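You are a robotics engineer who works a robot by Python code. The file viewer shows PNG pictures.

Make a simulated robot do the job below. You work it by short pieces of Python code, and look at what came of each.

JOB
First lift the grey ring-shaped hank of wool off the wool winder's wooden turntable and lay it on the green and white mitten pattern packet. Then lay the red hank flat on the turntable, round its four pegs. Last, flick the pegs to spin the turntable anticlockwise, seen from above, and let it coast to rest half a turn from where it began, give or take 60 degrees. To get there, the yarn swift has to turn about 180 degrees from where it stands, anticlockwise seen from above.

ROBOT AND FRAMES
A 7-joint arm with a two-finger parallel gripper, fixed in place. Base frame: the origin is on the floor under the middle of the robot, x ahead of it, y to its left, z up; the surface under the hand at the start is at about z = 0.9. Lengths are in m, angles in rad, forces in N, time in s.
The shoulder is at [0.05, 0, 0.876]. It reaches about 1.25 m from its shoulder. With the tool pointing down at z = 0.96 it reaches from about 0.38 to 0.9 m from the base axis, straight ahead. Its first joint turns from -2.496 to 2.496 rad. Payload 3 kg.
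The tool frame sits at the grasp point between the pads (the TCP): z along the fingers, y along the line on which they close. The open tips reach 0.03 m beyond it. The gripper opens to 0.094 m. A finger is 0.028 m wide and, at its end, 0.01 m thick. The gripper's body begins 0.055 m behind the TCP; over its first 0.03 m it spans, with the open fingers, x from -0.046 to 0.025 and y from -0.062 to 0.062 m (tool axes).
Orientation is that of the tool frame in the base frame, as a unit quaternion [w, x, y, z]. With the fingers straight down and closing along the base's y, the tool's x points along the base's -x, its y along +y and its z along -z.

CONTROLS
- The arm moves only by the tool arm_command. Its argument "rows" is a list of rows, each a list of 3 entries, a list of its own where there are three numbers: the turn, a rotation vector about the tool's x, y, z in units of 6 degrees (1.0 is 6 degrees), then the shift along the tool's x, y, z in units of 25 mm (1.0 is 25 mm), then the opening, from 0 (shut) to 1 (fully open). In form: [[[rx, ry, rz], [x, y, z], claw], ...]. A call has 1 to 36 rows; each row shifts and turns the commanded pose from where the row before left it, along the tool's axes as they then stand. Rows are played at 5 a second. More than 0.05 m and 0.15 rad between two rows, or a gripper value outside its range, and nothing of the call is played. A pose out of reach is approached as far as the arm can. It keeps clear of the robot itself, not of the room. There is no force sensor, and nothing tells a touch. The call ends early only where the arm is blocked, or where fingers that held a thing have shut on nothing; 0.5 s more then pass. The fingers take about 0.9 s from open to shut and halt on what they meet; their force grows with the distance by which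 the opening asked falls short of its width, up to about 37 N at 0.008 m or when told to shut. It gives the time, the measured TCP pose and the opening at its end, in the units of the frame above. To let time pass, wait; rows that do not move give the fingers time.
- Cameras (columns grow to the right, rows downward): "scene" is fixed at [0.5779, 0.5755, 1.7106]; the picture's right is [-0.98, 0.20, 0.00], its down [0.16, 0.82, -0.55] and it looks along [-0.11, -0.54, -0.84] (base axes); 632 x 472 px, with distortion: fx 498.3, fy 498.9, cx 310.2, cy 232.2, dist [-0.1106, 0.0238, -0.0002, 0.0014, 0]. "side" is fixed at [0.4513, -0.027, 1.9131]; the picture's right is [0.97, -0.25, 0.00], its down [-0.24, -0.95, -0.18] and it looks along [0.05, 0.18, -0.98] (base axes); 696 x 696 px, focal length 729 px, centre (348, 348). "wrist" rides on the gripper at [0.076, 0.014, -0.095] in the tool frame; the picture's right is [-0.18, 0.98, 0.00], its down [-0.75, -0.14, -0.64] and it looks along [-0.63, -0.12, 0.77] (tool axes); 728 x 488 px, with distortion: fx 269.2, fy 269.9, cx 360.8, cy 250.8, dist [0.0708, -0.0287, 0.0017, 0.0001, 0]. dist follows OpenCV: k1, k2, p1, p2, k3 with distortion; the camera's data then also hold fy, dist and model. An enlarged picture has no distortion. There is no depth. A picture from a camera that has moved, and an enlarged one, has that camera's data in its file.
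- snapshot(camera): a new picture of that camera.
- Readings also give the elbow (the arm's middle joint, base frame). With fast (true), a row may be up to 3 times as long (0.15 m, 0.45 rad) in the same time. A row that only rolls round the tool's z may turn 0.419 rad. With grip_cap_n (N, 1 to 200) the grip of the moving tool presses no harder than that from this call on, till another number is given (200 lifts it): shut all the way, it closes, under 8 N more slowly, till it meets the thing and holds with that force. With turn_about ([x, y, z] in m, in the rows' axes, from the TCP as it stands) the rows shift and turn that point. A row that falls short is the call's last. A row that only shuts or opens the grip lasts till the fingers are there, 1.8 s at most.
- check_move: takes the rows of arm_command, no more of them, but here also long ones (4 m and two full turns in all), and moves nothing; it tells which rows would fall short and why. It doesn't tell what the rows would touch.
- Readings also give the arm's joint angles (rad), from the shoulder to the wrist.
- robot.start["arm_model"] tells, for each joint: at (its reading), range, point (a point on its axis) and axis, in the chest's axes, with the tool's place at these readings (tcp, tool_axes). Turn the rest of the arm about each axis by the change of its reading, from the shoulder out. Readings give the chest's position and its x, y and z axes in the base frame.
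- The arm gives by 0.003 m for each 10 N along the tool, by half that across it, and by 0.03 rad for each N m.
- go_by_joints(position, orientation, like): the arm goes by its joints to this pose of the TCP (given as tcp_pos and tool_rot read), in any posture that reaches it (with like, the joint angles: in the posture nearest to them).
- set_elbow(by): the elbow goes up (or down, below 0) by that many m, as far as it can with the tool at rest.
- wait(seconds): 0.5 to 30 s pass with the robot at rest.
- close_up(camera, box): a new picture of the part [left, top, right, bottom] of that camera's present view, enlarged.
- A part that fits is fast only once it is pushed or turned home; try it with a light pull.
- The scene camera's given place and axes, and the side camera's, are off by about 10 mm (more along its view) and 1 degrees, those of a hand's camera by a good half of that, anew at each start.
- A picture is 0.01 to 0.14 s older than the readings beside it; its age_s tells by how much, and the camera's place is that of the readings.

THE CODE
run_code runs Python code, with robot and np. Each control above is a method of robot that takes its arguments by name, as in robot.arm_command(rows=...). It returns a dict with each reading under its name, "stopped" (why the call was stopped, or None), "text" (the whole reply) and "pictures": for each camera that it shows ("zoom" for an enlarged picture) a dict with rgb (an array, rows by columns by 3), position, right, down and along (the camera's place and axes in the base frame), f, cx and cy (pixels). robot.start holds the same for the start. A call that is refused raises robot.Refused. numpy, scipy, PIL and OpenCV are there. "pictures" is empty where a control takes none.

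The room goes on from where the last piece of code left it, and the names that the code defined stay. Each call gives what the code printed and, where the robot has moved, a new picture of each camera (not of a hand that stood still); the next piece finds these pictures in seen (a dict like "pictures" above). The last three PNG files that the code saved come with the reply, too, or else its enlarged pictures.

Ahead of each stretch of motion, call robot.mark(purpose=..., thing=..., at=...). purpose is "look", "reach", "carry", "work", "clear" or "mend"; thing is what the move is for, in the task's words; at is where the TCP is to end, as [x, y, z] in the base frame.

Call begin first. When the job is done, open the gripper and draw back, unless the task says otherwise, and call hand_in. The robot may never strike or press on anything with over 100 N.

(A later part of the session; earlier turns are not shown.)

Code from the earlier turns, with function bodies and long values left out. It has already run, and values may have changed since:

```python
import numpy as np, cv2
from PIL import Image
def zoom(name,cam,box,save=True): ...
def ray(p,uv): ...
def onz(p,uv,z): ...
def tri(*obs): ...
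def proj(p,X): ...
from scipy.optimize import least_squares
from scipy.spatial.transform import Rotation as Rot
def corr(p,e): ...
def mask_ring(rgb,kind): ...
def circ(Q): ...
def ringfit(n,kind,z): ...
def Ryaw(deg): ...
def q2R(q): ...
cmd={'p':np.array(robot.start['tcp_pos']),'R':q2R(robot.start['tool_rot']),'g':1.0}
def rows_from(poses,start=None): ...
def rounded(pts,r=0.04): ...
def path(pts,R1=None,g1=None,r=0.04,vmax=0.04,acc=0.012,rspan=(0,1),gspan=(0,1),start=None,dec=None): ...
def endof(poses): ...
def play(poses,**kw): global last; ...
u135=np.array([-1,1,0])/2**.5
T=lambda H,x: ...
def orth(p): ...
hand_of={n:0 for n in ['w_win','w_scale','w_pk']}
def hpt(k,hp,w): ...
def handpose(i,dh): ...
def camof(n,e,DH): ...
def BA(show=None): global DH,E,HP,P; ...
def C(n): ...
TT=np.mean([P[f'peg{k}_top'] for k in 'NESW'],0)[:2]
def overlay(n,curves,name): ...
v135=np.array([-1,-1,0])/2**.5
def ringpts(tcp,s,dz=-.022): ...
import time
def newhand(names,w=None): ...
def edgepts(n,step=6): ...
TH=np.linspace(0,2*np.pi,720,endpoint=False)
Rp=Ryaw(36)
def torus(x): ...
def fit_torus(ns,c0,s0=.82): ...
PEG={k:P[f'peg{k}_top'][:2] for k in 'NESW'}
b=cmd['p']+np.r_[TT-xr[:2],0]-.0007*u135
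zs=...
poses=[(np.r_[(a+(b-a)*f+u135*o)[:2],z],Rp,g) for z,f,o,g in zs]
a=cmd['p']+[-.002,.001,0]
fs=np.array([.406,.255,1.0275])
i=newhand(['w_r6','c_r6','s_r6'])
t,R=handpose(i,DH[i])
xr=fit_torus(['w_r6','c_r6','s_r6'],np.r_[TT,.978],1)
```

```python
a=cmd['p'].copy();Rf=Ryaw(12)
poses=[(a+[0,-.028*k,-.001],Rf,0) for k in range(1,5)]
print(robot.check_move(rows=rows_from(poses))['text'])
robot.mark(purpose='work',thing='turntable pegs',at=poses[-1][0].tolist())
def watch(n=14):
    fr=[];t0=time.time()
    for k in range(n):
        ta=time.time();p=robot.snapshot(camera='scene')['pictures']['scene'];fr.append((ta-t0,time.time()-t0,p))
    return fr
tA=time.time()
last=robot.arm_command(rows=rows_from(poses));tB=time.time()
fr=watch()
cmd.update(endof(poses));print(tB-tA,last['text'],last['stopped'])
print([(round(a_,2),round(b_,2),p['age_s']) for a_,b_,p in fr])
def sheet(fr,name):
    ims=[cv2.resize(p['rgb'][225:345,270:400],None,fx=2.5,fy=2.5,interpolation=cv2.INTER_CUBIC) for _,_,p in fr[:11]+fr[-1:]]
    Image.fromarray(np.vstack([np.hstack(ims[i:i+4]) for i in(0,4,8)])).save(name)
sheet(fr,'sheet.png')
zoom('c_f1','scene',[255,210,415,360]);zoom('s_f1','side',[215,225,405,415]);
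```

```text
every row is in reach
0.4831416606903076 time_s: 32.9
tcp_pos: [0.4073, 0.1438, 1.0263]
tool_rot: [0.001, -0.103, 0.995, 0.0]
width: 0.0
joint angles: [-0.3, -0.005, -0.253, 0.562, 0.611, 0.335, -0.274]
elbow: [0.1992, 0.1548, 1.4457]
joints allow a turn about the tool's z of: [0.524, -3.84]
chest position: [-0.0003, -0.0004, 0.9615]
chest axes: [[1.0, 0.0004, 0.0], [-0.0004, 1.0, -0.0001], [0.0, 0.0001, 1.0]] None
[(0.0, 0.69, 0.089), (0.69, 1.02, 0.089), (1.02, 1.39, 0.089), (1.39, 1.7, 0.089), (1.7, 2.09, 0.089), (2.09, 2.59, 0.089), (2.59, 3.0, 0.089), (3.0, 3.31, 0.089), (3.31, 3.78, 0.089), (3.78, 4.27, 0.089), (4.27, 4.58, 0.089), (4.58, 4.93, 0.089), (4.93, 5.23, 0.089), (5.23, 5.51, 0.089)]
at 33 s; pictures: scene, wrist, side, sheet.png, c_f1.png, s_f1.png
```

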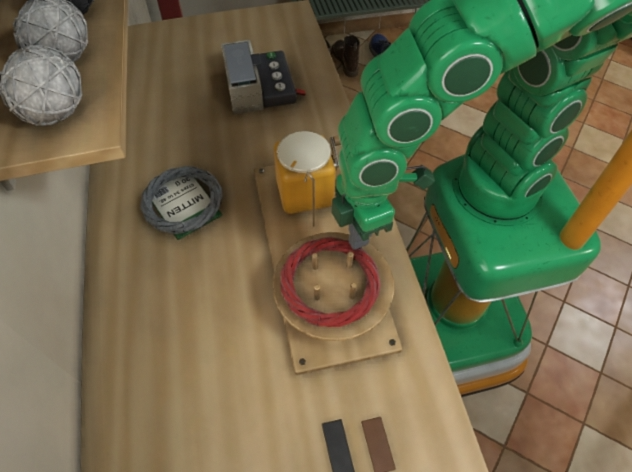

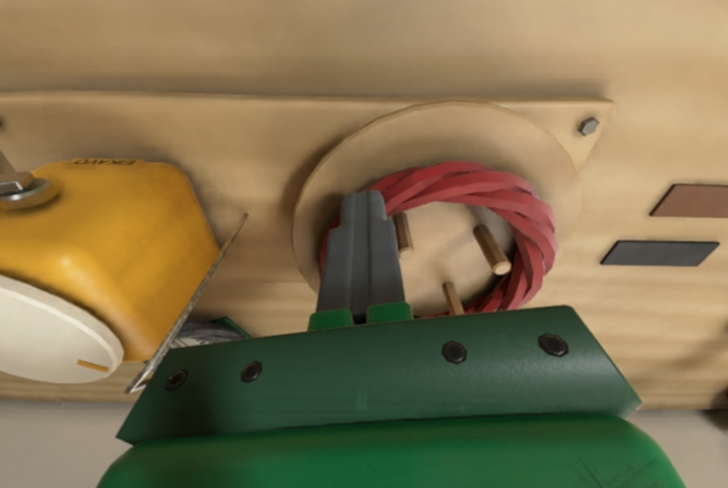

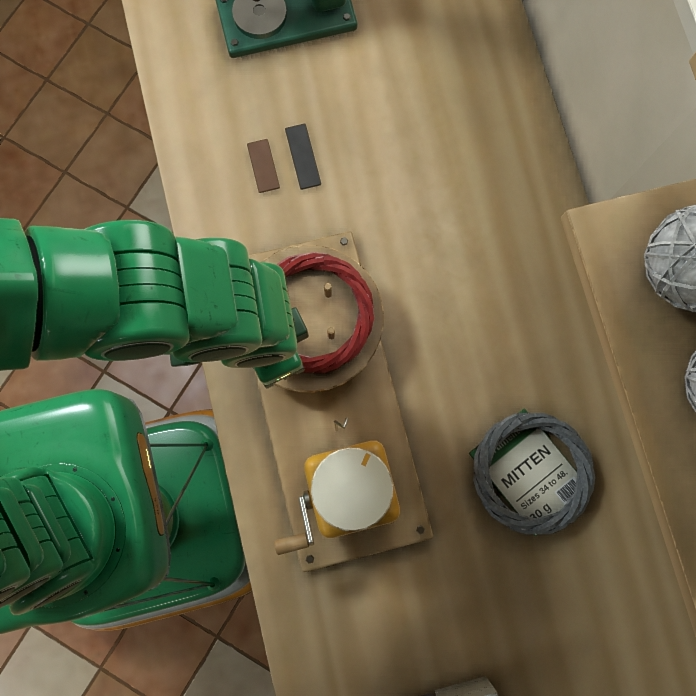

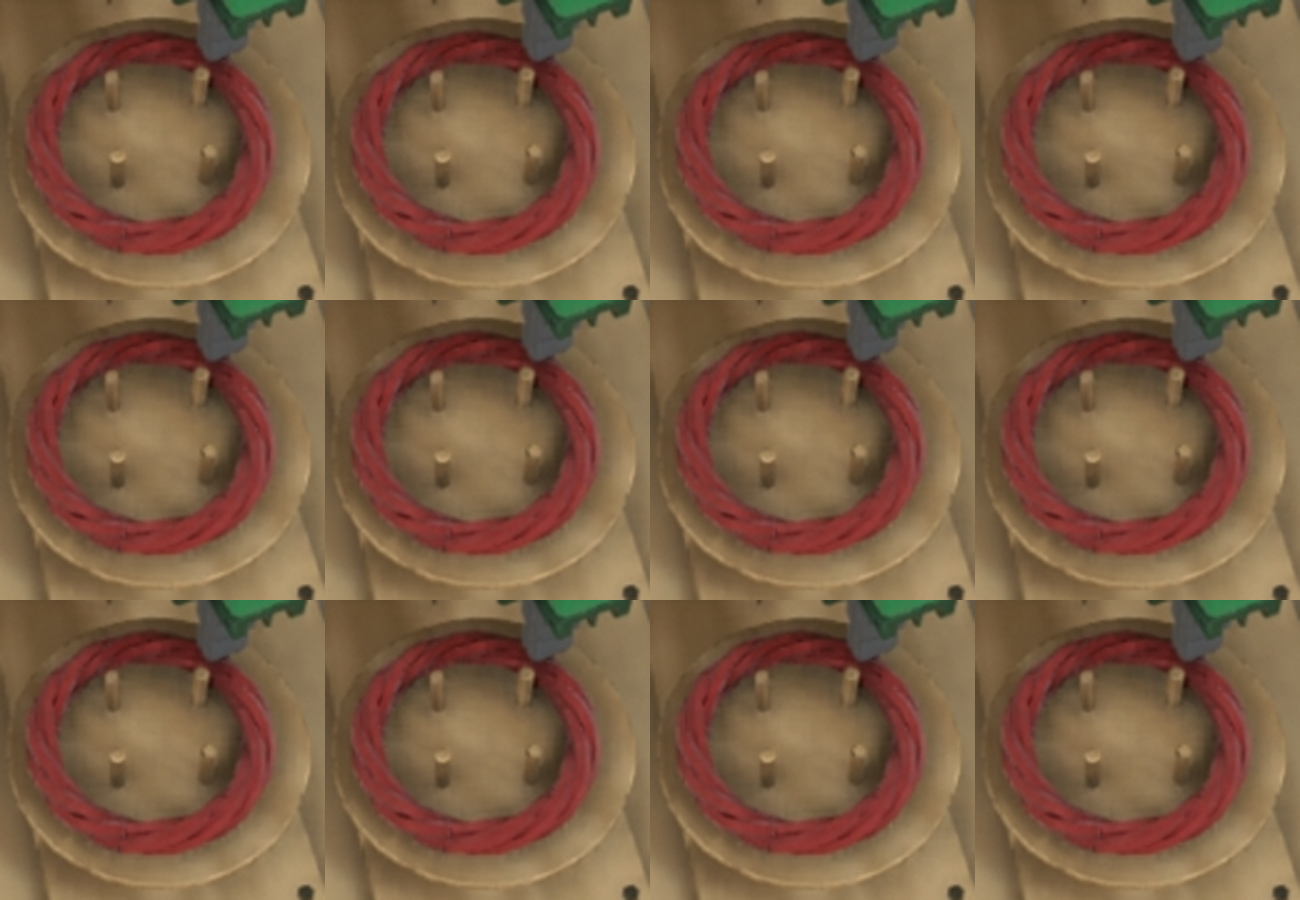

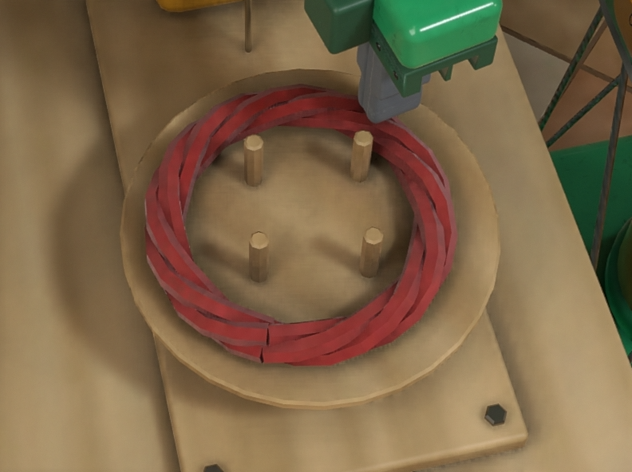

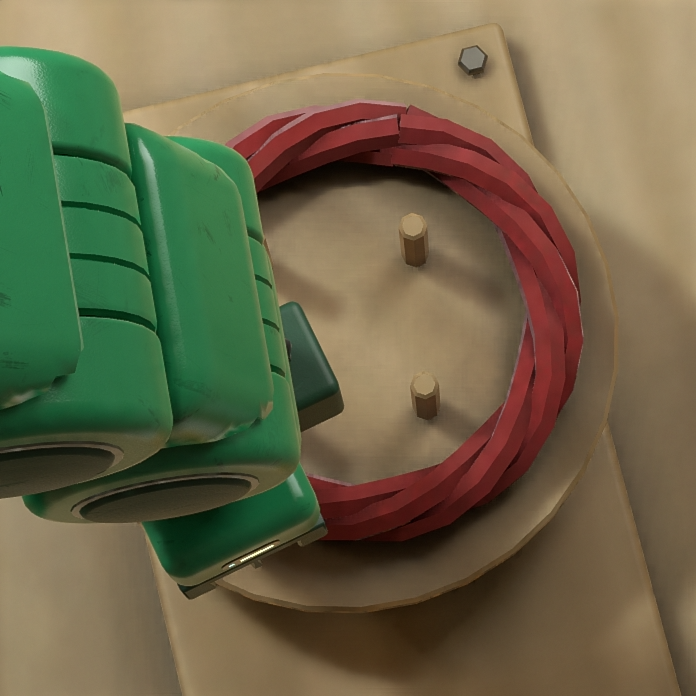

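```python
def ang(X,c=None):
    d=np.array(X)[:2]-(TT if c is None else c);return round(float(np.degrees(np.arctan2(d[1],d[0]))%360),1),round(float(np.linalg.norm(d)),4)
print('start',[ang(P[f'peg{k}_top']) for k in 'ENWS'])
print('before',[ang(onz(C('s_r6'),uv,1.005)) for uv in[(448,280),(308,203),(226,339),(367,419)]])
print('now',[ang(onz(C('s_f1'),uv,1.005)) for uv in[(413,226),(425,384)]],[ang(onz(C('c_f1'),uv,1.005)) for uv in[(259,240),(373,236),(363,138),(253,142)]])
newhand.__defaults__=(None,)
zoom('w_f1','wrist',[290,120,600,328],False);i=newhand(['w_f1','c_f1','s_f1'],1e-6)
xr6=xr.copy();x1=fit_torus(['w_f1','c_f1','s_f1'],np.r_[TT,.978],1)
print('ring centre',ang(xr6),ang(x1),'seam',ang(onz(C('s_r6'),(494,173),.987),xr6[:2]),ang(onz(C('s_f1'),(399,122),.987),x1[:2]))
AM=robot.start['arm_model'];CH=np.array([-.0003,-.0004,.9615])
def fk(q):
    Rr=Rot.identity();tt=np.zeros(3)
    for dq,pt,ax in zip(np.array(q)-AM['at'],AM['point'],AM['axis']):
        Rj=Rot.from_rotvec(np.array(ax)*dq);tt=tt+Rr.apply(np.array(pt)-Rj.apply(pt));Rr=Rr*Rj
    return CH+tt+Rr.apply(AM['tcp']),Rr*Rot.from_matrix(np.array(AM['tool_axes']).T)
def ik(q,p,R,W=np.ones(7)):
    q=np.array(q,float)
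    for _ in range(30):
        p0,R0_=fk(q);e=np.r_[p-p0,(R*R0_.inv()).as_rotvec()]
        if np.linalg.norm(e)<1e-6:break
        J=np.array([np.r_[(f:=fk(q+1e-5*v))[0]-p0,(f[1]*R0_.inv()).as_rotvec()]/1e-5 for v in np.eye(7)]).T
        q+=W*(np.linalg.pinv(J*W)@e)*min(1,.1/np.linalg.norm(e))
    return q
q1=last['joint angles'];print(fk(q1)[0])
qa=[-0.449,0.028,-0.326,0.513,0.733,0.372,-0.072];print(ik(qa,*fk(q1)),q1)
U=lambda a:np.array([np.cos(np.radians(a)),np.sin(np.radians(a)),0])
def flickplan(pegdeg,phi0=-5,beta=25,gap=.003,s0=-.004,z=1.0262):
    trav=pegdeg+90-phi0;nrm=trav+beta
    peg=np.r_[TT,z]+.04*U(pegdeg)
    return peg-(.005+.0105+gap)*U(nrm)-s0*U(nrm+90)+gap*np.tan(np.radians(beta))*U(nrm+90),trav,nrm
st,trav,nrm=flickplan(35.5);print(st,trav,nrm)
Rk=Ryaw(nrm-90);q0=ik(q1,st,Rk);qs=[q0]
for k in(1,2):qs.append(ik(qs[-1],st+.074*k*U(trav),Rk))
print(q0,(qs[1]-qs[0])/.1)
q=q0.copy()
for k in range(1,301):
    tt=k*.001;aim=np.array([np.interp(tt,[0,.1,.2],[x[j] for x in qs]) for j in range(7)]);q+=(aim-q)*.001/.12
    if k%30==0:
        pp,RR=fk(q);d=pp+RR.apply([0,0,.03])-st+[0,0,.03];print(tt,np.round(1000*np.array([d@U(trav),d@U(trav+90),d[2]]),1))
```

```text
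start [(0.1, 0.04), (89.9, 0.04), (180.0, 0.04), (270.0, 0.04)]
before [(1.4, 0.0399), (91.1, 0.0399), (180.8, 0.0398), (271.1, 0.04)]
now [(34.8, 0.04), (305.1, 0.0403)] [(35.2, 0.0402), (124.4, 0.0403), (215.0, 0.0397), (305.4, 0.0403)]
621 rays; med mm 0.6137995857797145 x [ 0.4661  0.1927  0.9785 -0.0079 -0.0099  0.9935  0.9947  0.0099 -0.0611] tilt deg [-0.4517 -0.5696]
ring centre (348.3, 0.0066) (16.8, 0.0072) seam (34.3, 0.0727) (64.1, 0.0716)
[0.2954 0.162  1.1044]
[-0.3079 -0.0028 -0.2433  0.5617  0.5917  0.331  -0.2547] [-0.3, -0.005, -0.253, 0.562, 0.611, 0.335, -0.274]
[0.5064 0.2012 1.0262] 130.5 155.5
[-0.2998  0.1607 -0.1074  0.4049  0.2207  0.3469 -0.8557] [-1.0829 -0.0956 -0.3745  0.1508  0.8686 -0.0932  0.8363]
0.03 [ 2.7 -0.2  0. ]
0.06 [ 9.9 -0.6  0.1]
0.09 [20.4 -1.1  0.1]
0.12 [33.6 -1.6  0.2]
0.15 [48.8 -2.3  0.3]
0.18 [65.6 -3.   0.4]
0.21 [83.2 -3.4  0.5]
0.24 [97.8 -3.4  0.5]
0.27 [109.1  -3.    0.4]
0.3 [117.8  -2.6   0.4]
at 33 s; pictures: w_f1.png, c_f1.png, s_f1.png
```

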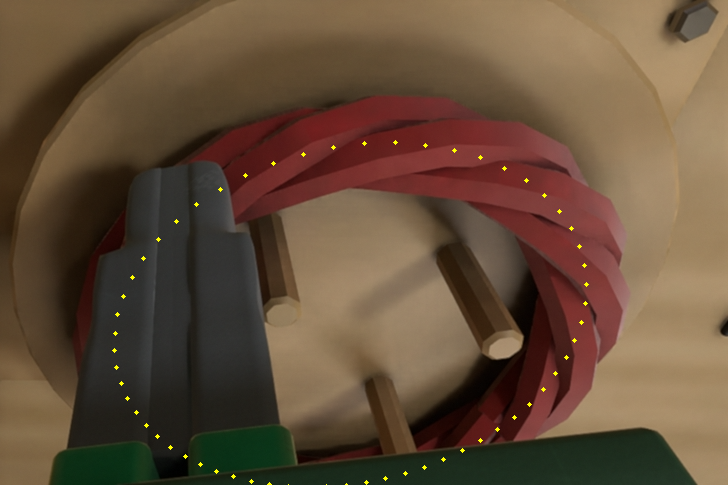

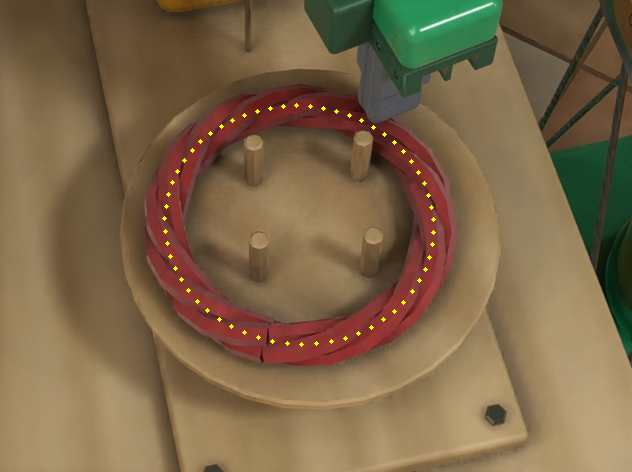

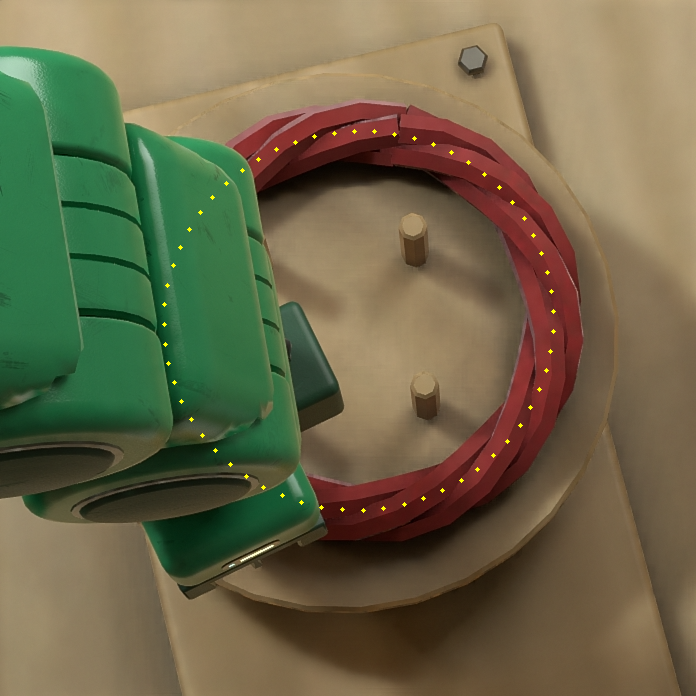

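```python
st,trav,nrm=flickplan(35.0,gap=.0035);Rk=Ryaw(nrm-90)
stc=st-[.0012,.001,-.0005]
robot.mark(purpose='reach',thing='turntable pegs',at=st.tolist())
a=cmd['p']
poses=path([a+[.004,-.004,.026],stc-.016*U(nrm)+[0,0,.026],stc-.006*U(nrm)+[0,0,.001],stc],R1=Rk,r=[.015,.015,.006],vmax=.022,acc=.009,dec=.004,rspan=(.1,.8))
play(poses);
zoom('w_k','wrist',[290,120,600,328]);zoom('c_k','scene',[255,210,415,360]);zoom('s_k','side',[215,225,405,415],False)
i=newhand(['w_k','c_k','s_k'],1e-6);t,R=handpose(i,DH[i]);print(t,t-st)
print(robot.check_move(rows=rows_from([(cmd['p']+.148*U(trav),Rk,0)]))['text'])
```

```text
Traceback (most recent call last):
  File "code29", line 7, in <module>
    play(poses);
    ~~~~^^^^^^^
  File "code9", line 26, in play
    last=robot.arm_command(rows=rows_from(poses),**kw)
Refused: row 3 steps farther than a row can; nothing moved
at 33 s; pictures: scene, wrist, side
```

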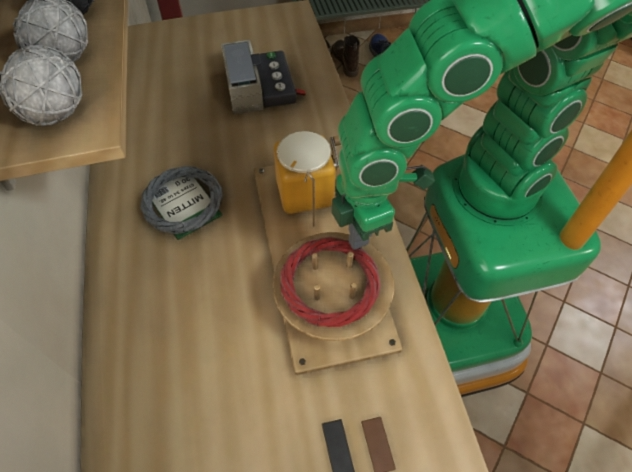

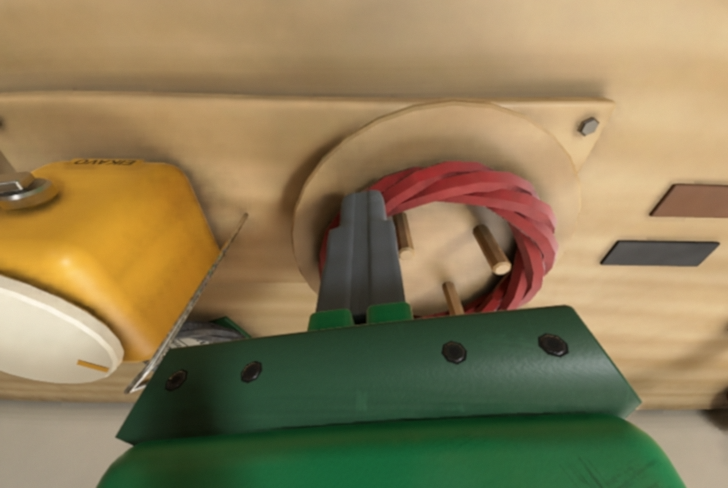

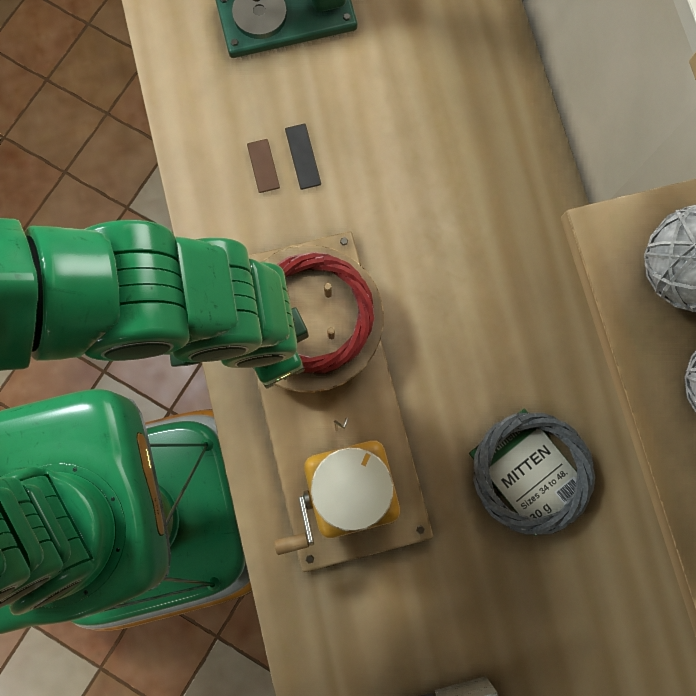

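```python
poses=path([a+[.004,-.004,.026],stc-.016*U(nrm)+[0,0,.026],stc-.006*U(nrm)+[0,0,.001],stc],R1=Rk,r=[.015,.015,.006],vmax=.022,acc=.009,dec=.004,rspan=(0,.9))
play(poses);
zoom('w_k','wrist',[290,120,600,328]);zoom('c_k','scene',[255,210,415,360]);zoom('s_k','side',[215,225,405,415],False)
i=newhand(['w_k','c_k','s_k'],1e-6);t,R=handpose(i,DH[i]);print(t,t-st)
print(robot.check_move(rows=rows_from([(cmd['p']+.148*U(trav),Rk,0)]))['text'])
```

```text
12 rows; time_s: 35.7
tcp_pos: [0.5084, 0.1999, 1.026]
tool_rot: [0.0, -0.536, 0.844, -0.002]
width: 0.0
joint angles: [-0.319, 0.082, -0.127, 0.469, 0.286, 0.342, -0.899]
elbow: [0.3006, 0.1503, 1.4392]
joints allow a turn about the tool's z of: [4.363, -2.793]
chest position: [-0.0003, -0.0004, 0.9615]
chest axes: [[1.0, 0.0004, -0.0001], [-0.0004, 1.0, -0.0001], [0.0001, 0.0001, 1.0]] | stopped: None
err mm [ 2.7  0.5 -0.7] rot deg [-0.19 -0.12 -0.16]
[0.5068 0.1989 1.0258] [-0.     -0.0015 -0.0004]
every row is in reach
at 36 s; pictures: scene, wrist, side, w_k.png, c_k.png
```

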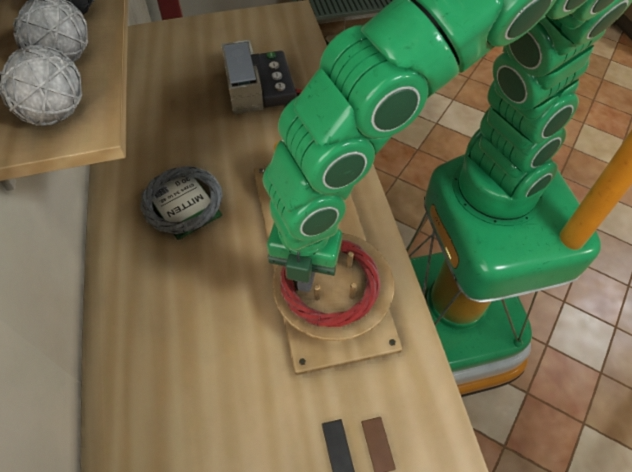

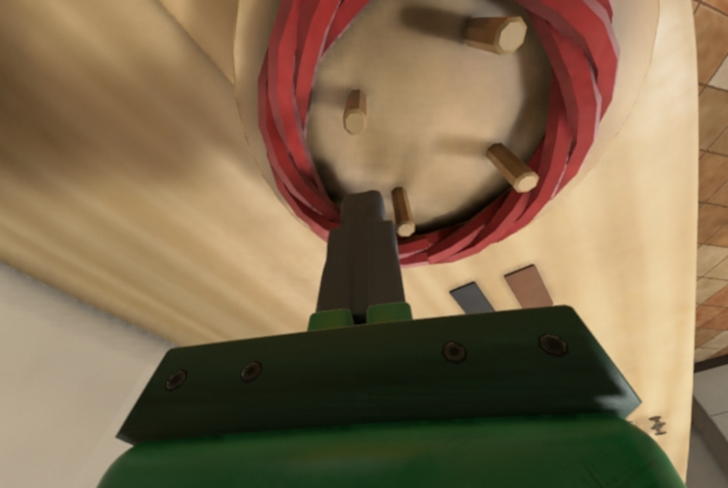

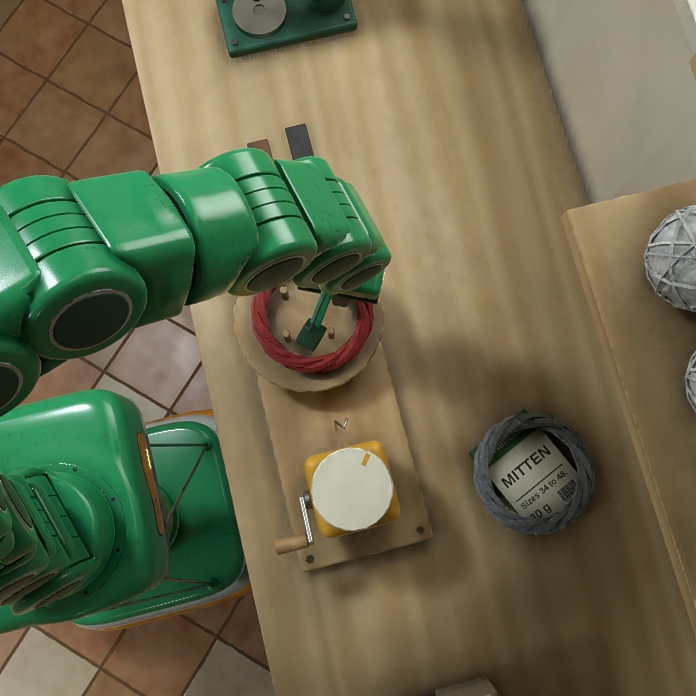

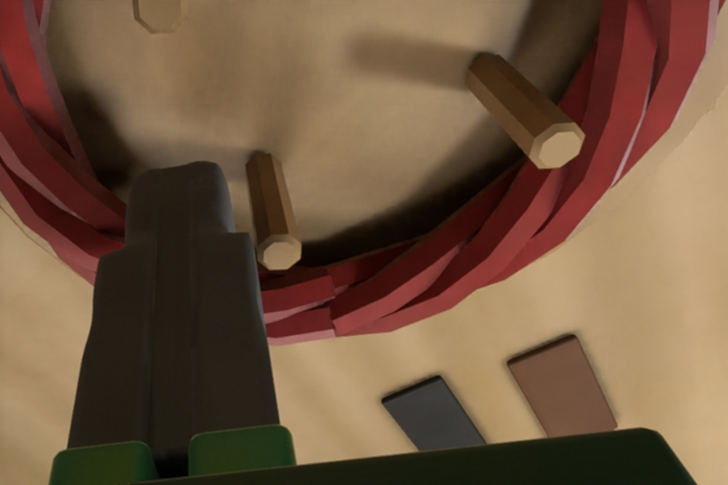

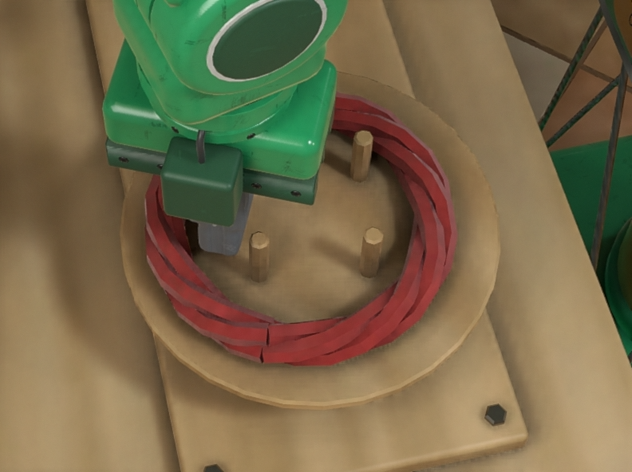

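```python
def refine_hand(n,pts):
    i=hand_of[n];d0=DH[i].copy()
    def res(x):
        DH[i]=x
        return np.r_[(x-d0)/np.array([.0015]*3+[.002]*3),np.concatenate([(proj(C(n),X)-uv)/1.0 for X,uv in pts])]
    s=least_squares(res,d0,x_scale=.001);DH[i]=s.x;print('res',np.round(s.fun,1));return handpose(i,s.x)
pg=lambda a:np.r_[TT,1.0052]+.04*U(a)
t,R=refine_hand('w_k',[(pg(35),(279,253)),(pg(125),(556,148))])
print(t,t-st,'peg top in tool frame',R.inv().apply(pg(35)-t))
o,d=ray(C('w_k'),(231,200));o=R.inv().apply(o-t);d=R.inv().apply(d);print('finger back at x=.01',o+d*(.01-o[0])/d[0])
print('lateral',(t[:2]-TT)@U(40)[:2],'along',(t[:2]-TT)@U(130)[:2])
```

```text
res [-0.1  0.3 -0.   0.   0.  -0.   0.1 -0.  -0.   0. ]
[0.5067 0.1994 1.0258] [-0.0002 -0.001  -0.0004] peg top in tool frame [-0.0066  0.0193  0.0205]
finger back at x=.01 [0.01   0.0109 0.0181]
lateral 0.04197036312839268 along -0.023737058283689494
at 36 s; pictures: none, as the robot has not moved
```

```python
poses=[(cmd['p']+.14*U(trav)+[0,0,.002],Rk,0)]
robot.mark(purpose='work',thing='turntable pegs',at=poses[-1][0].tolist())
last=robot.arm_command(rows=rows_from(poses),fast=True)
fr=watch(12)
cmd.update(endof(poses));print(last['text'],last['stopped'],cmd['p'])
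print([p['age_s'] for a_,b_,p in fr])
sheet(fr,'sheet.png')
zoom('c_f2','scene',[255,210,415,360]);zoom('s_f2','side',[215,225,405,415]);
```

```text
time_s: 36.5
tcp_pos: [0.4177, 0.3054, 1.0283]
tool_rot: [0.0, -0.534, 0.845, -0.004]
width: 0.0
joint angles: [-0.569, 0.063, -0.19, 0.485, 0.428, 0.347, -0.712]
elbow: [0.226, 0.2249, 1.4399]
joints allow a turn about the tool's z of: [1.92, -3.142]
chest position: [-0.0003, -0.0003, 0.9615]
chest axes: [[1.0, 0.0005, 0.0], [-0.0005, 1.0, -0.0001], [0.0, 0.0001, 1.0]] None [0.4157 0.3067 1.0287]
[0.057, 0.057, 0.057, 0.057, 0.057, 0.057, 0.057, 0.057, 0.057, 0.057, 0.057, 0.057]
at 37 s; pictures: scene, wrist, side, sheet.png, c_f2.png, s_f2.png
```

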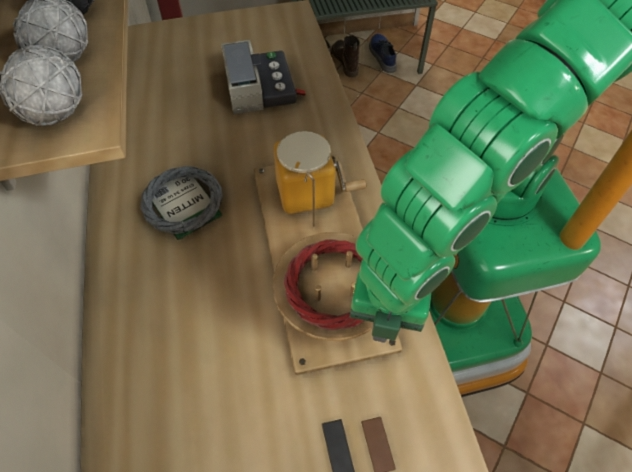

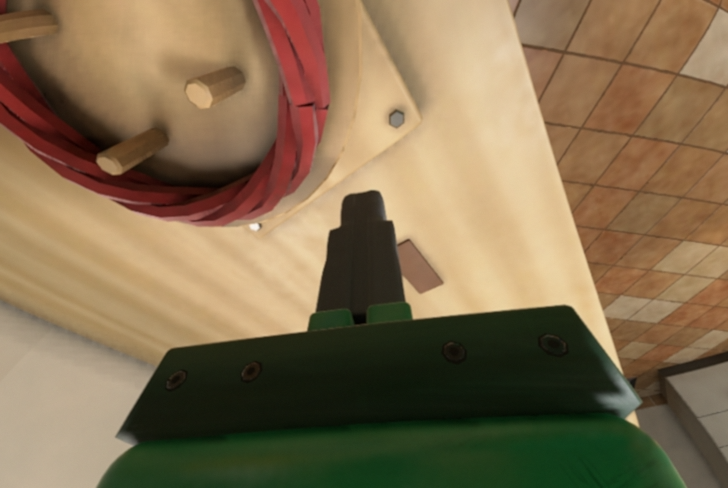

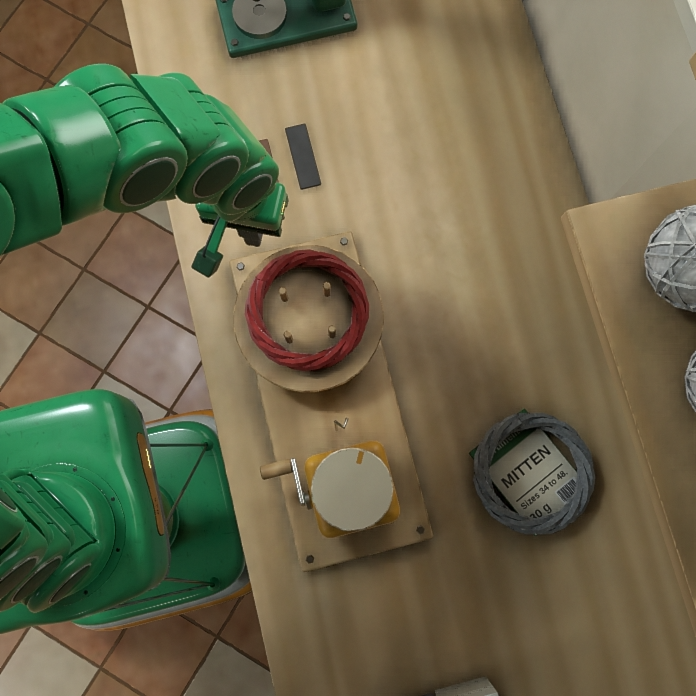

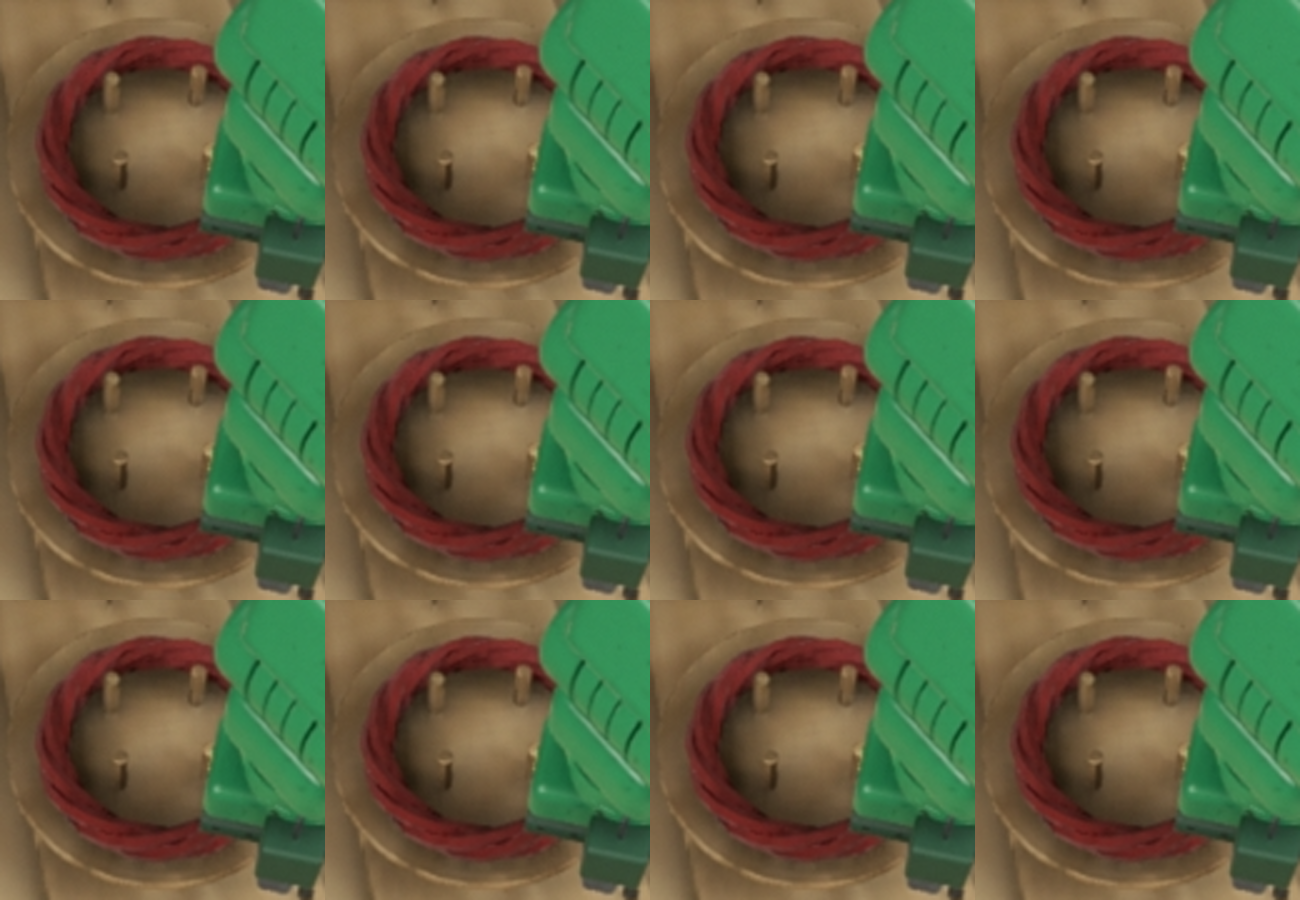

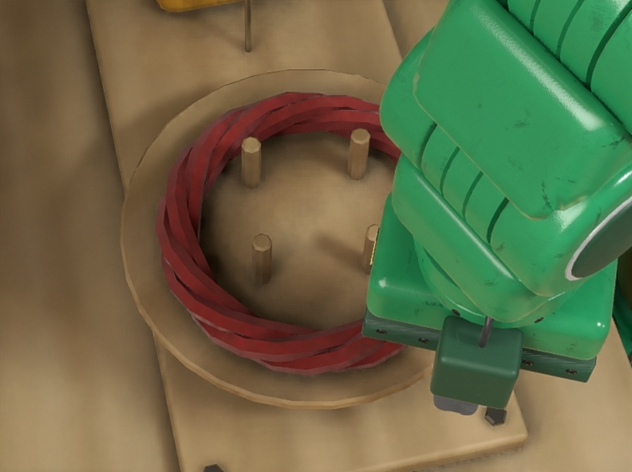

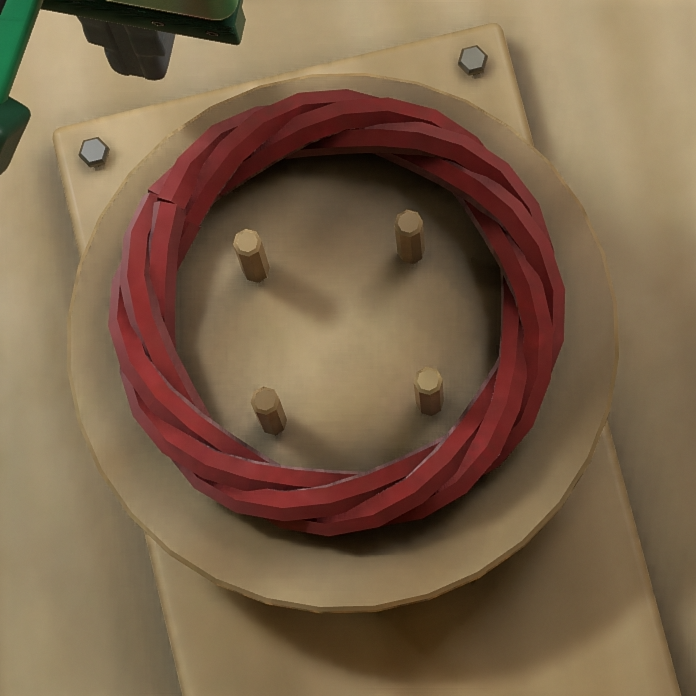

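```python
print('pegs',[ang(onz(C('s_f2'),uv,1.005)) for uv in[(409,222),(247,242),(265,399),(429,380)]])
x2=fit_torus(['c_f2','s_f2'],np.r_[TT+[0,.007],.978],1)
print('ring centre',ang(x2),'seam',ang(onz(C('s_f2'),(164,200),.987),x2[:2]))
t1,R1_=refine_hand('w_f1',[(pg(215),(282,311)),(pg(125),(502,344))]);print(t1,R1_.as_euler('zyx',degrees=True))
tipc=t1+R1_.apply([0,0,.022]);print(tipc)
for nm,dd in(('box',.014*np.cos(.209)+.0105*np.sin(.209)),('round',.0095*np.cos(.209)+.0068*np.sin(.209)+.004)):
    print(nm,np.degrees(np.arccos((TT[0]-tipc[0]-dd-.005)/.04)))
zoom('s_win2','side',[250,395,450,595]);zoom('c_win2','scene',[235,115,395,255]);
```

```text
pegs [(37.6, 0.0402), (128.1, 0.04), (217.8, 0.04), (307.9, 0.0405)]
513 rays; med mm 0.6547518182779943 x [ 0.4602  0.1981  0.9794  0.0107 -0.0175  0.9942  1.0075  0.0099  0.1211] tilt deg [ 0.6125 -1.0009]
ring centre (83.1, 0.0076) seam (134.8, 0.0724)
res [-0.5  0.6  0.7  0.1 -0.   0.1 -0.2 -0.1  0.3  0.1]
[0.4066 0.1446 1.0265] [168.1782   0.1262 179.9712]
[0.4066 0.1446 1.0045]
box 37.3950473311329
round 34.541970952478984
at 37 s; pictures: s_f2.png, s_win2.png, c_win2.png
```

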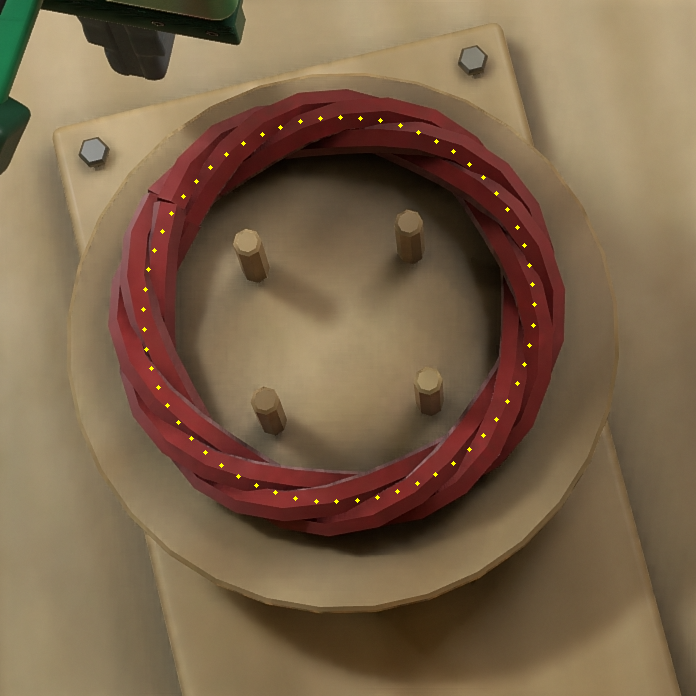

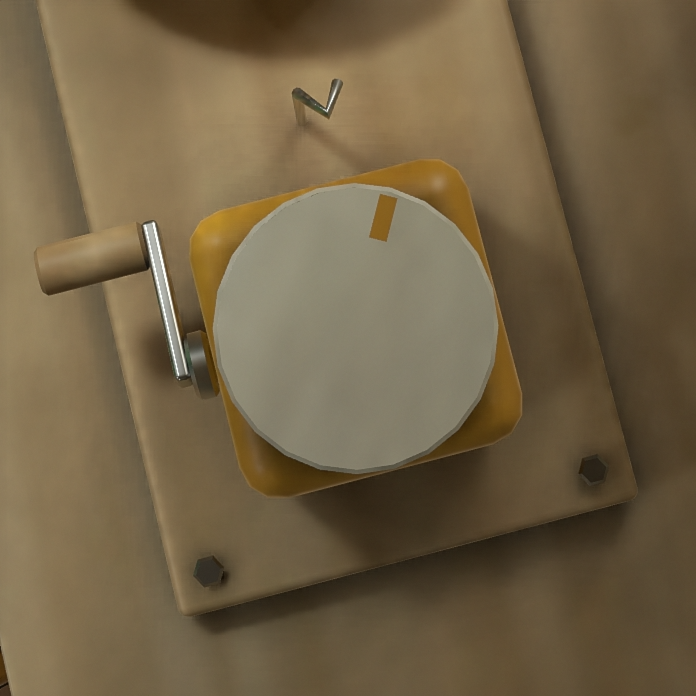

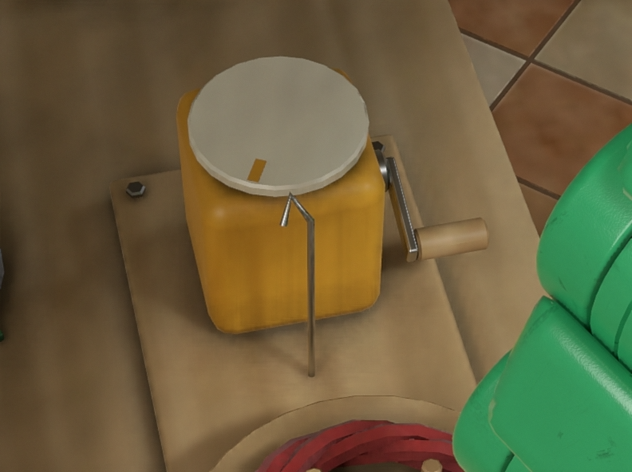

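```python
trav=37.8+90-6;nrm=trav+12;Rk=Ryaw(nrm-90)
st=np.r_[TT,1.026]+.0445*U(trav-90)-.033*U(trav)
stc=st-[.001,0,-.0008]
robot.mark(purpose='reach',thing='turntable pegs',at=st.tolist())
a=cmd['p']
poses=path([a+(stc-a)*.35+[0,0,.024],stc+[0,0,.026],stc],R1=Rk,r=[.03,.018],vmax=.032,acc=.012,dec=.006,rspan=(0,.85))
play(poses);
zoom('w_k2','wrist',[290,60,650,301]);zoom('c_k2','scene',[255,210,415,360])
i=newhand(['w_k2','c_k2'],1e-6);t,R=handpose(i,DH[i]);print(t,t-st)
print(proj(C('w_k2'),pg(37.8)),proj(C('w_k2'),pg(127.8)),proj(C('w_k2'),pg(307.8)))
print(robot.check_move(rows=rows_from([(cmd['p']+.148*U(trav),Rk,0)]))['text'])
```

```text
10 rows; time_s: 38.9
tcp_pos: [0.5142, 0.1858, 1.0241]
tool_rot: [0.002, -0.372, 0.928, 0.0]
width: 0.0
joint angles: [-0.255, 0.08, -0.175, 0.468, 0.394, 0.347, -0.627]
elbow: [0.3038, 0.1596, 1.4346]
joints allow a turn about the tool's z of: [4.014, -3.142]
chest position: [-0.0003, -0.0004, 0.9615]
chest axes: [[1.0, 0.0005, -0.0001], [-0.0005, 1.0, -0.0001], [0.0001, 0.0001, 1.0]] | stopped: None
err mm [ 0.7 -0.2 -2.7] rot deg [ 0.09 -0.21 -0.11]
[0.5138 0.1855 1.0242] [-0.0006 -0.0005 -0.0018]
[315.1478 320.5074] [548.7609 130.7476] [132.104  169.0219]
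every row is in reach
at 39 s; pictures: scene, wrist, side, w_k2.png, c_k2.png
```

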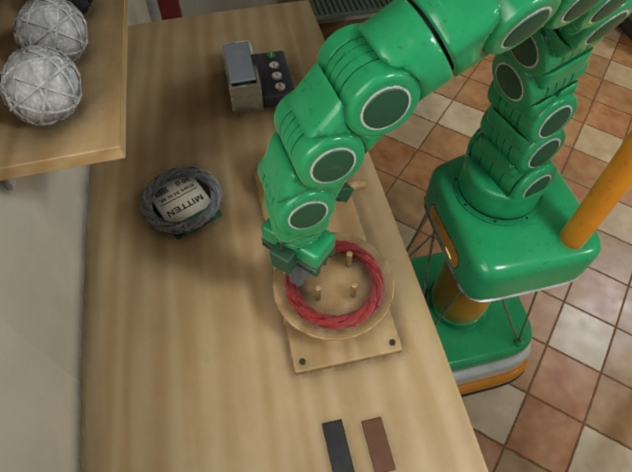

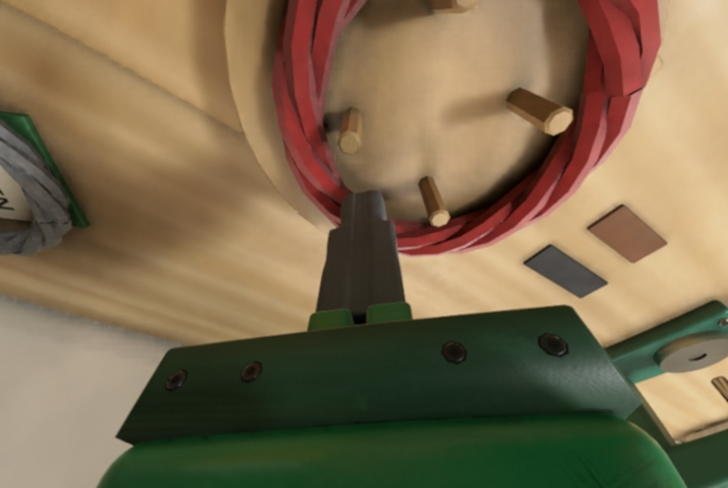

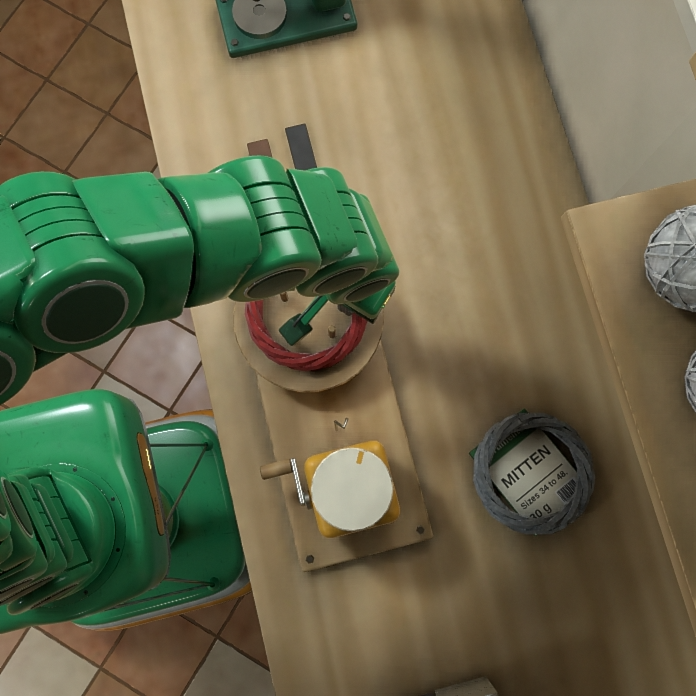

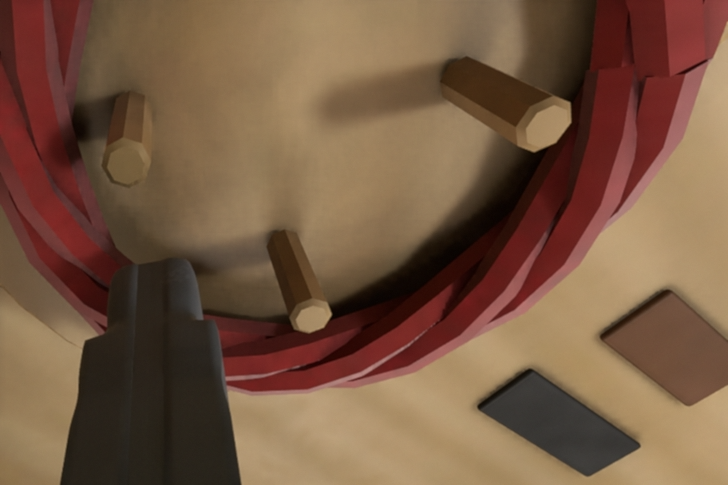

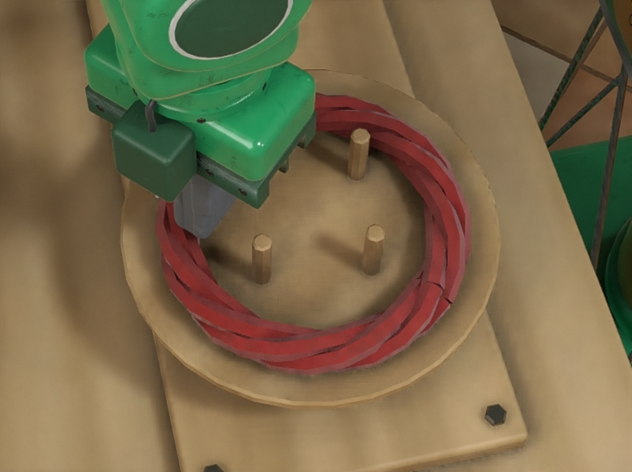

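```python
t,R=refine_hand('w_k2',[(pg(37.8),(311,318)),(pg(127.8),(546,126)),(pg(307.8),(126,165))])
print(t,'lateral',(t[:2]-TT)@U(trav-90)[:2],'along',(t[:2]-TT)@U(trav)[:2],'peg in tool',R.inv().apply(pg(37.8)-t))
```

```text
res [ 0.1  1.  -0.2  0.  -0.1 -0.1  0.3  0.1 -0.2  0.1  0.  -0.1]
[0.514  0.187  1.0239] lateral 0.04458720167910034 along -0.03192248636350969 peg in tool [-0.0027  0.0364  0.0186]
at 39 s; pictures: none, as the robot has not moved
```

```python
poses=[(cmd['p']+.148*U(trav)+[0,0,.005],Rk,0)]
robot.mark(purpose='work',thing='turntable pegs',at=poses[-1][0].tolist())
last=robot.arm_command(rows=rows_from(poses),fast=True)
fr=watch(4)
cmd.update(endof(poses));print(last['text'],last['stopped'],cmd['p'])
print([p['age_s'] for a_,b_,p in fr])
zoom('c_f3','scene',[255,210,415,360]);zoom('s_f3','side',[215,225,405,415]);zoom('s_win3','side',[250,395,450,595]);
```

```text
time_s: 39.7
tcp_pos: [0.4347, 0.3136, 1.0278]
tool_rot: [0.0, -0.372, 0.928, -0.002]
width: 0.0
joint angles: [-0.506, 0.072, -0.25, 0.466, 0.543, 0.367, -0.41]
elbow: [0.2278, 0.2444, 1.4267]
joints allow a turn about the tool's z of: [2.793, -3.491]
chest position: [-0.0003, -0.0003, 0.9615]
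chest axes: [[1.0, 0.0005, 0.0], [-0.0005, 1.0, -0.0001], [0.0, 0.0001, 1.0]] None [0.4355 0.3118 1.0318]
[0.053, 0.053, 0.053, 0.053]
at 40 s; pictures: scene, wrist, side, c_f3.png, s_f3.png, s_win3.png
```

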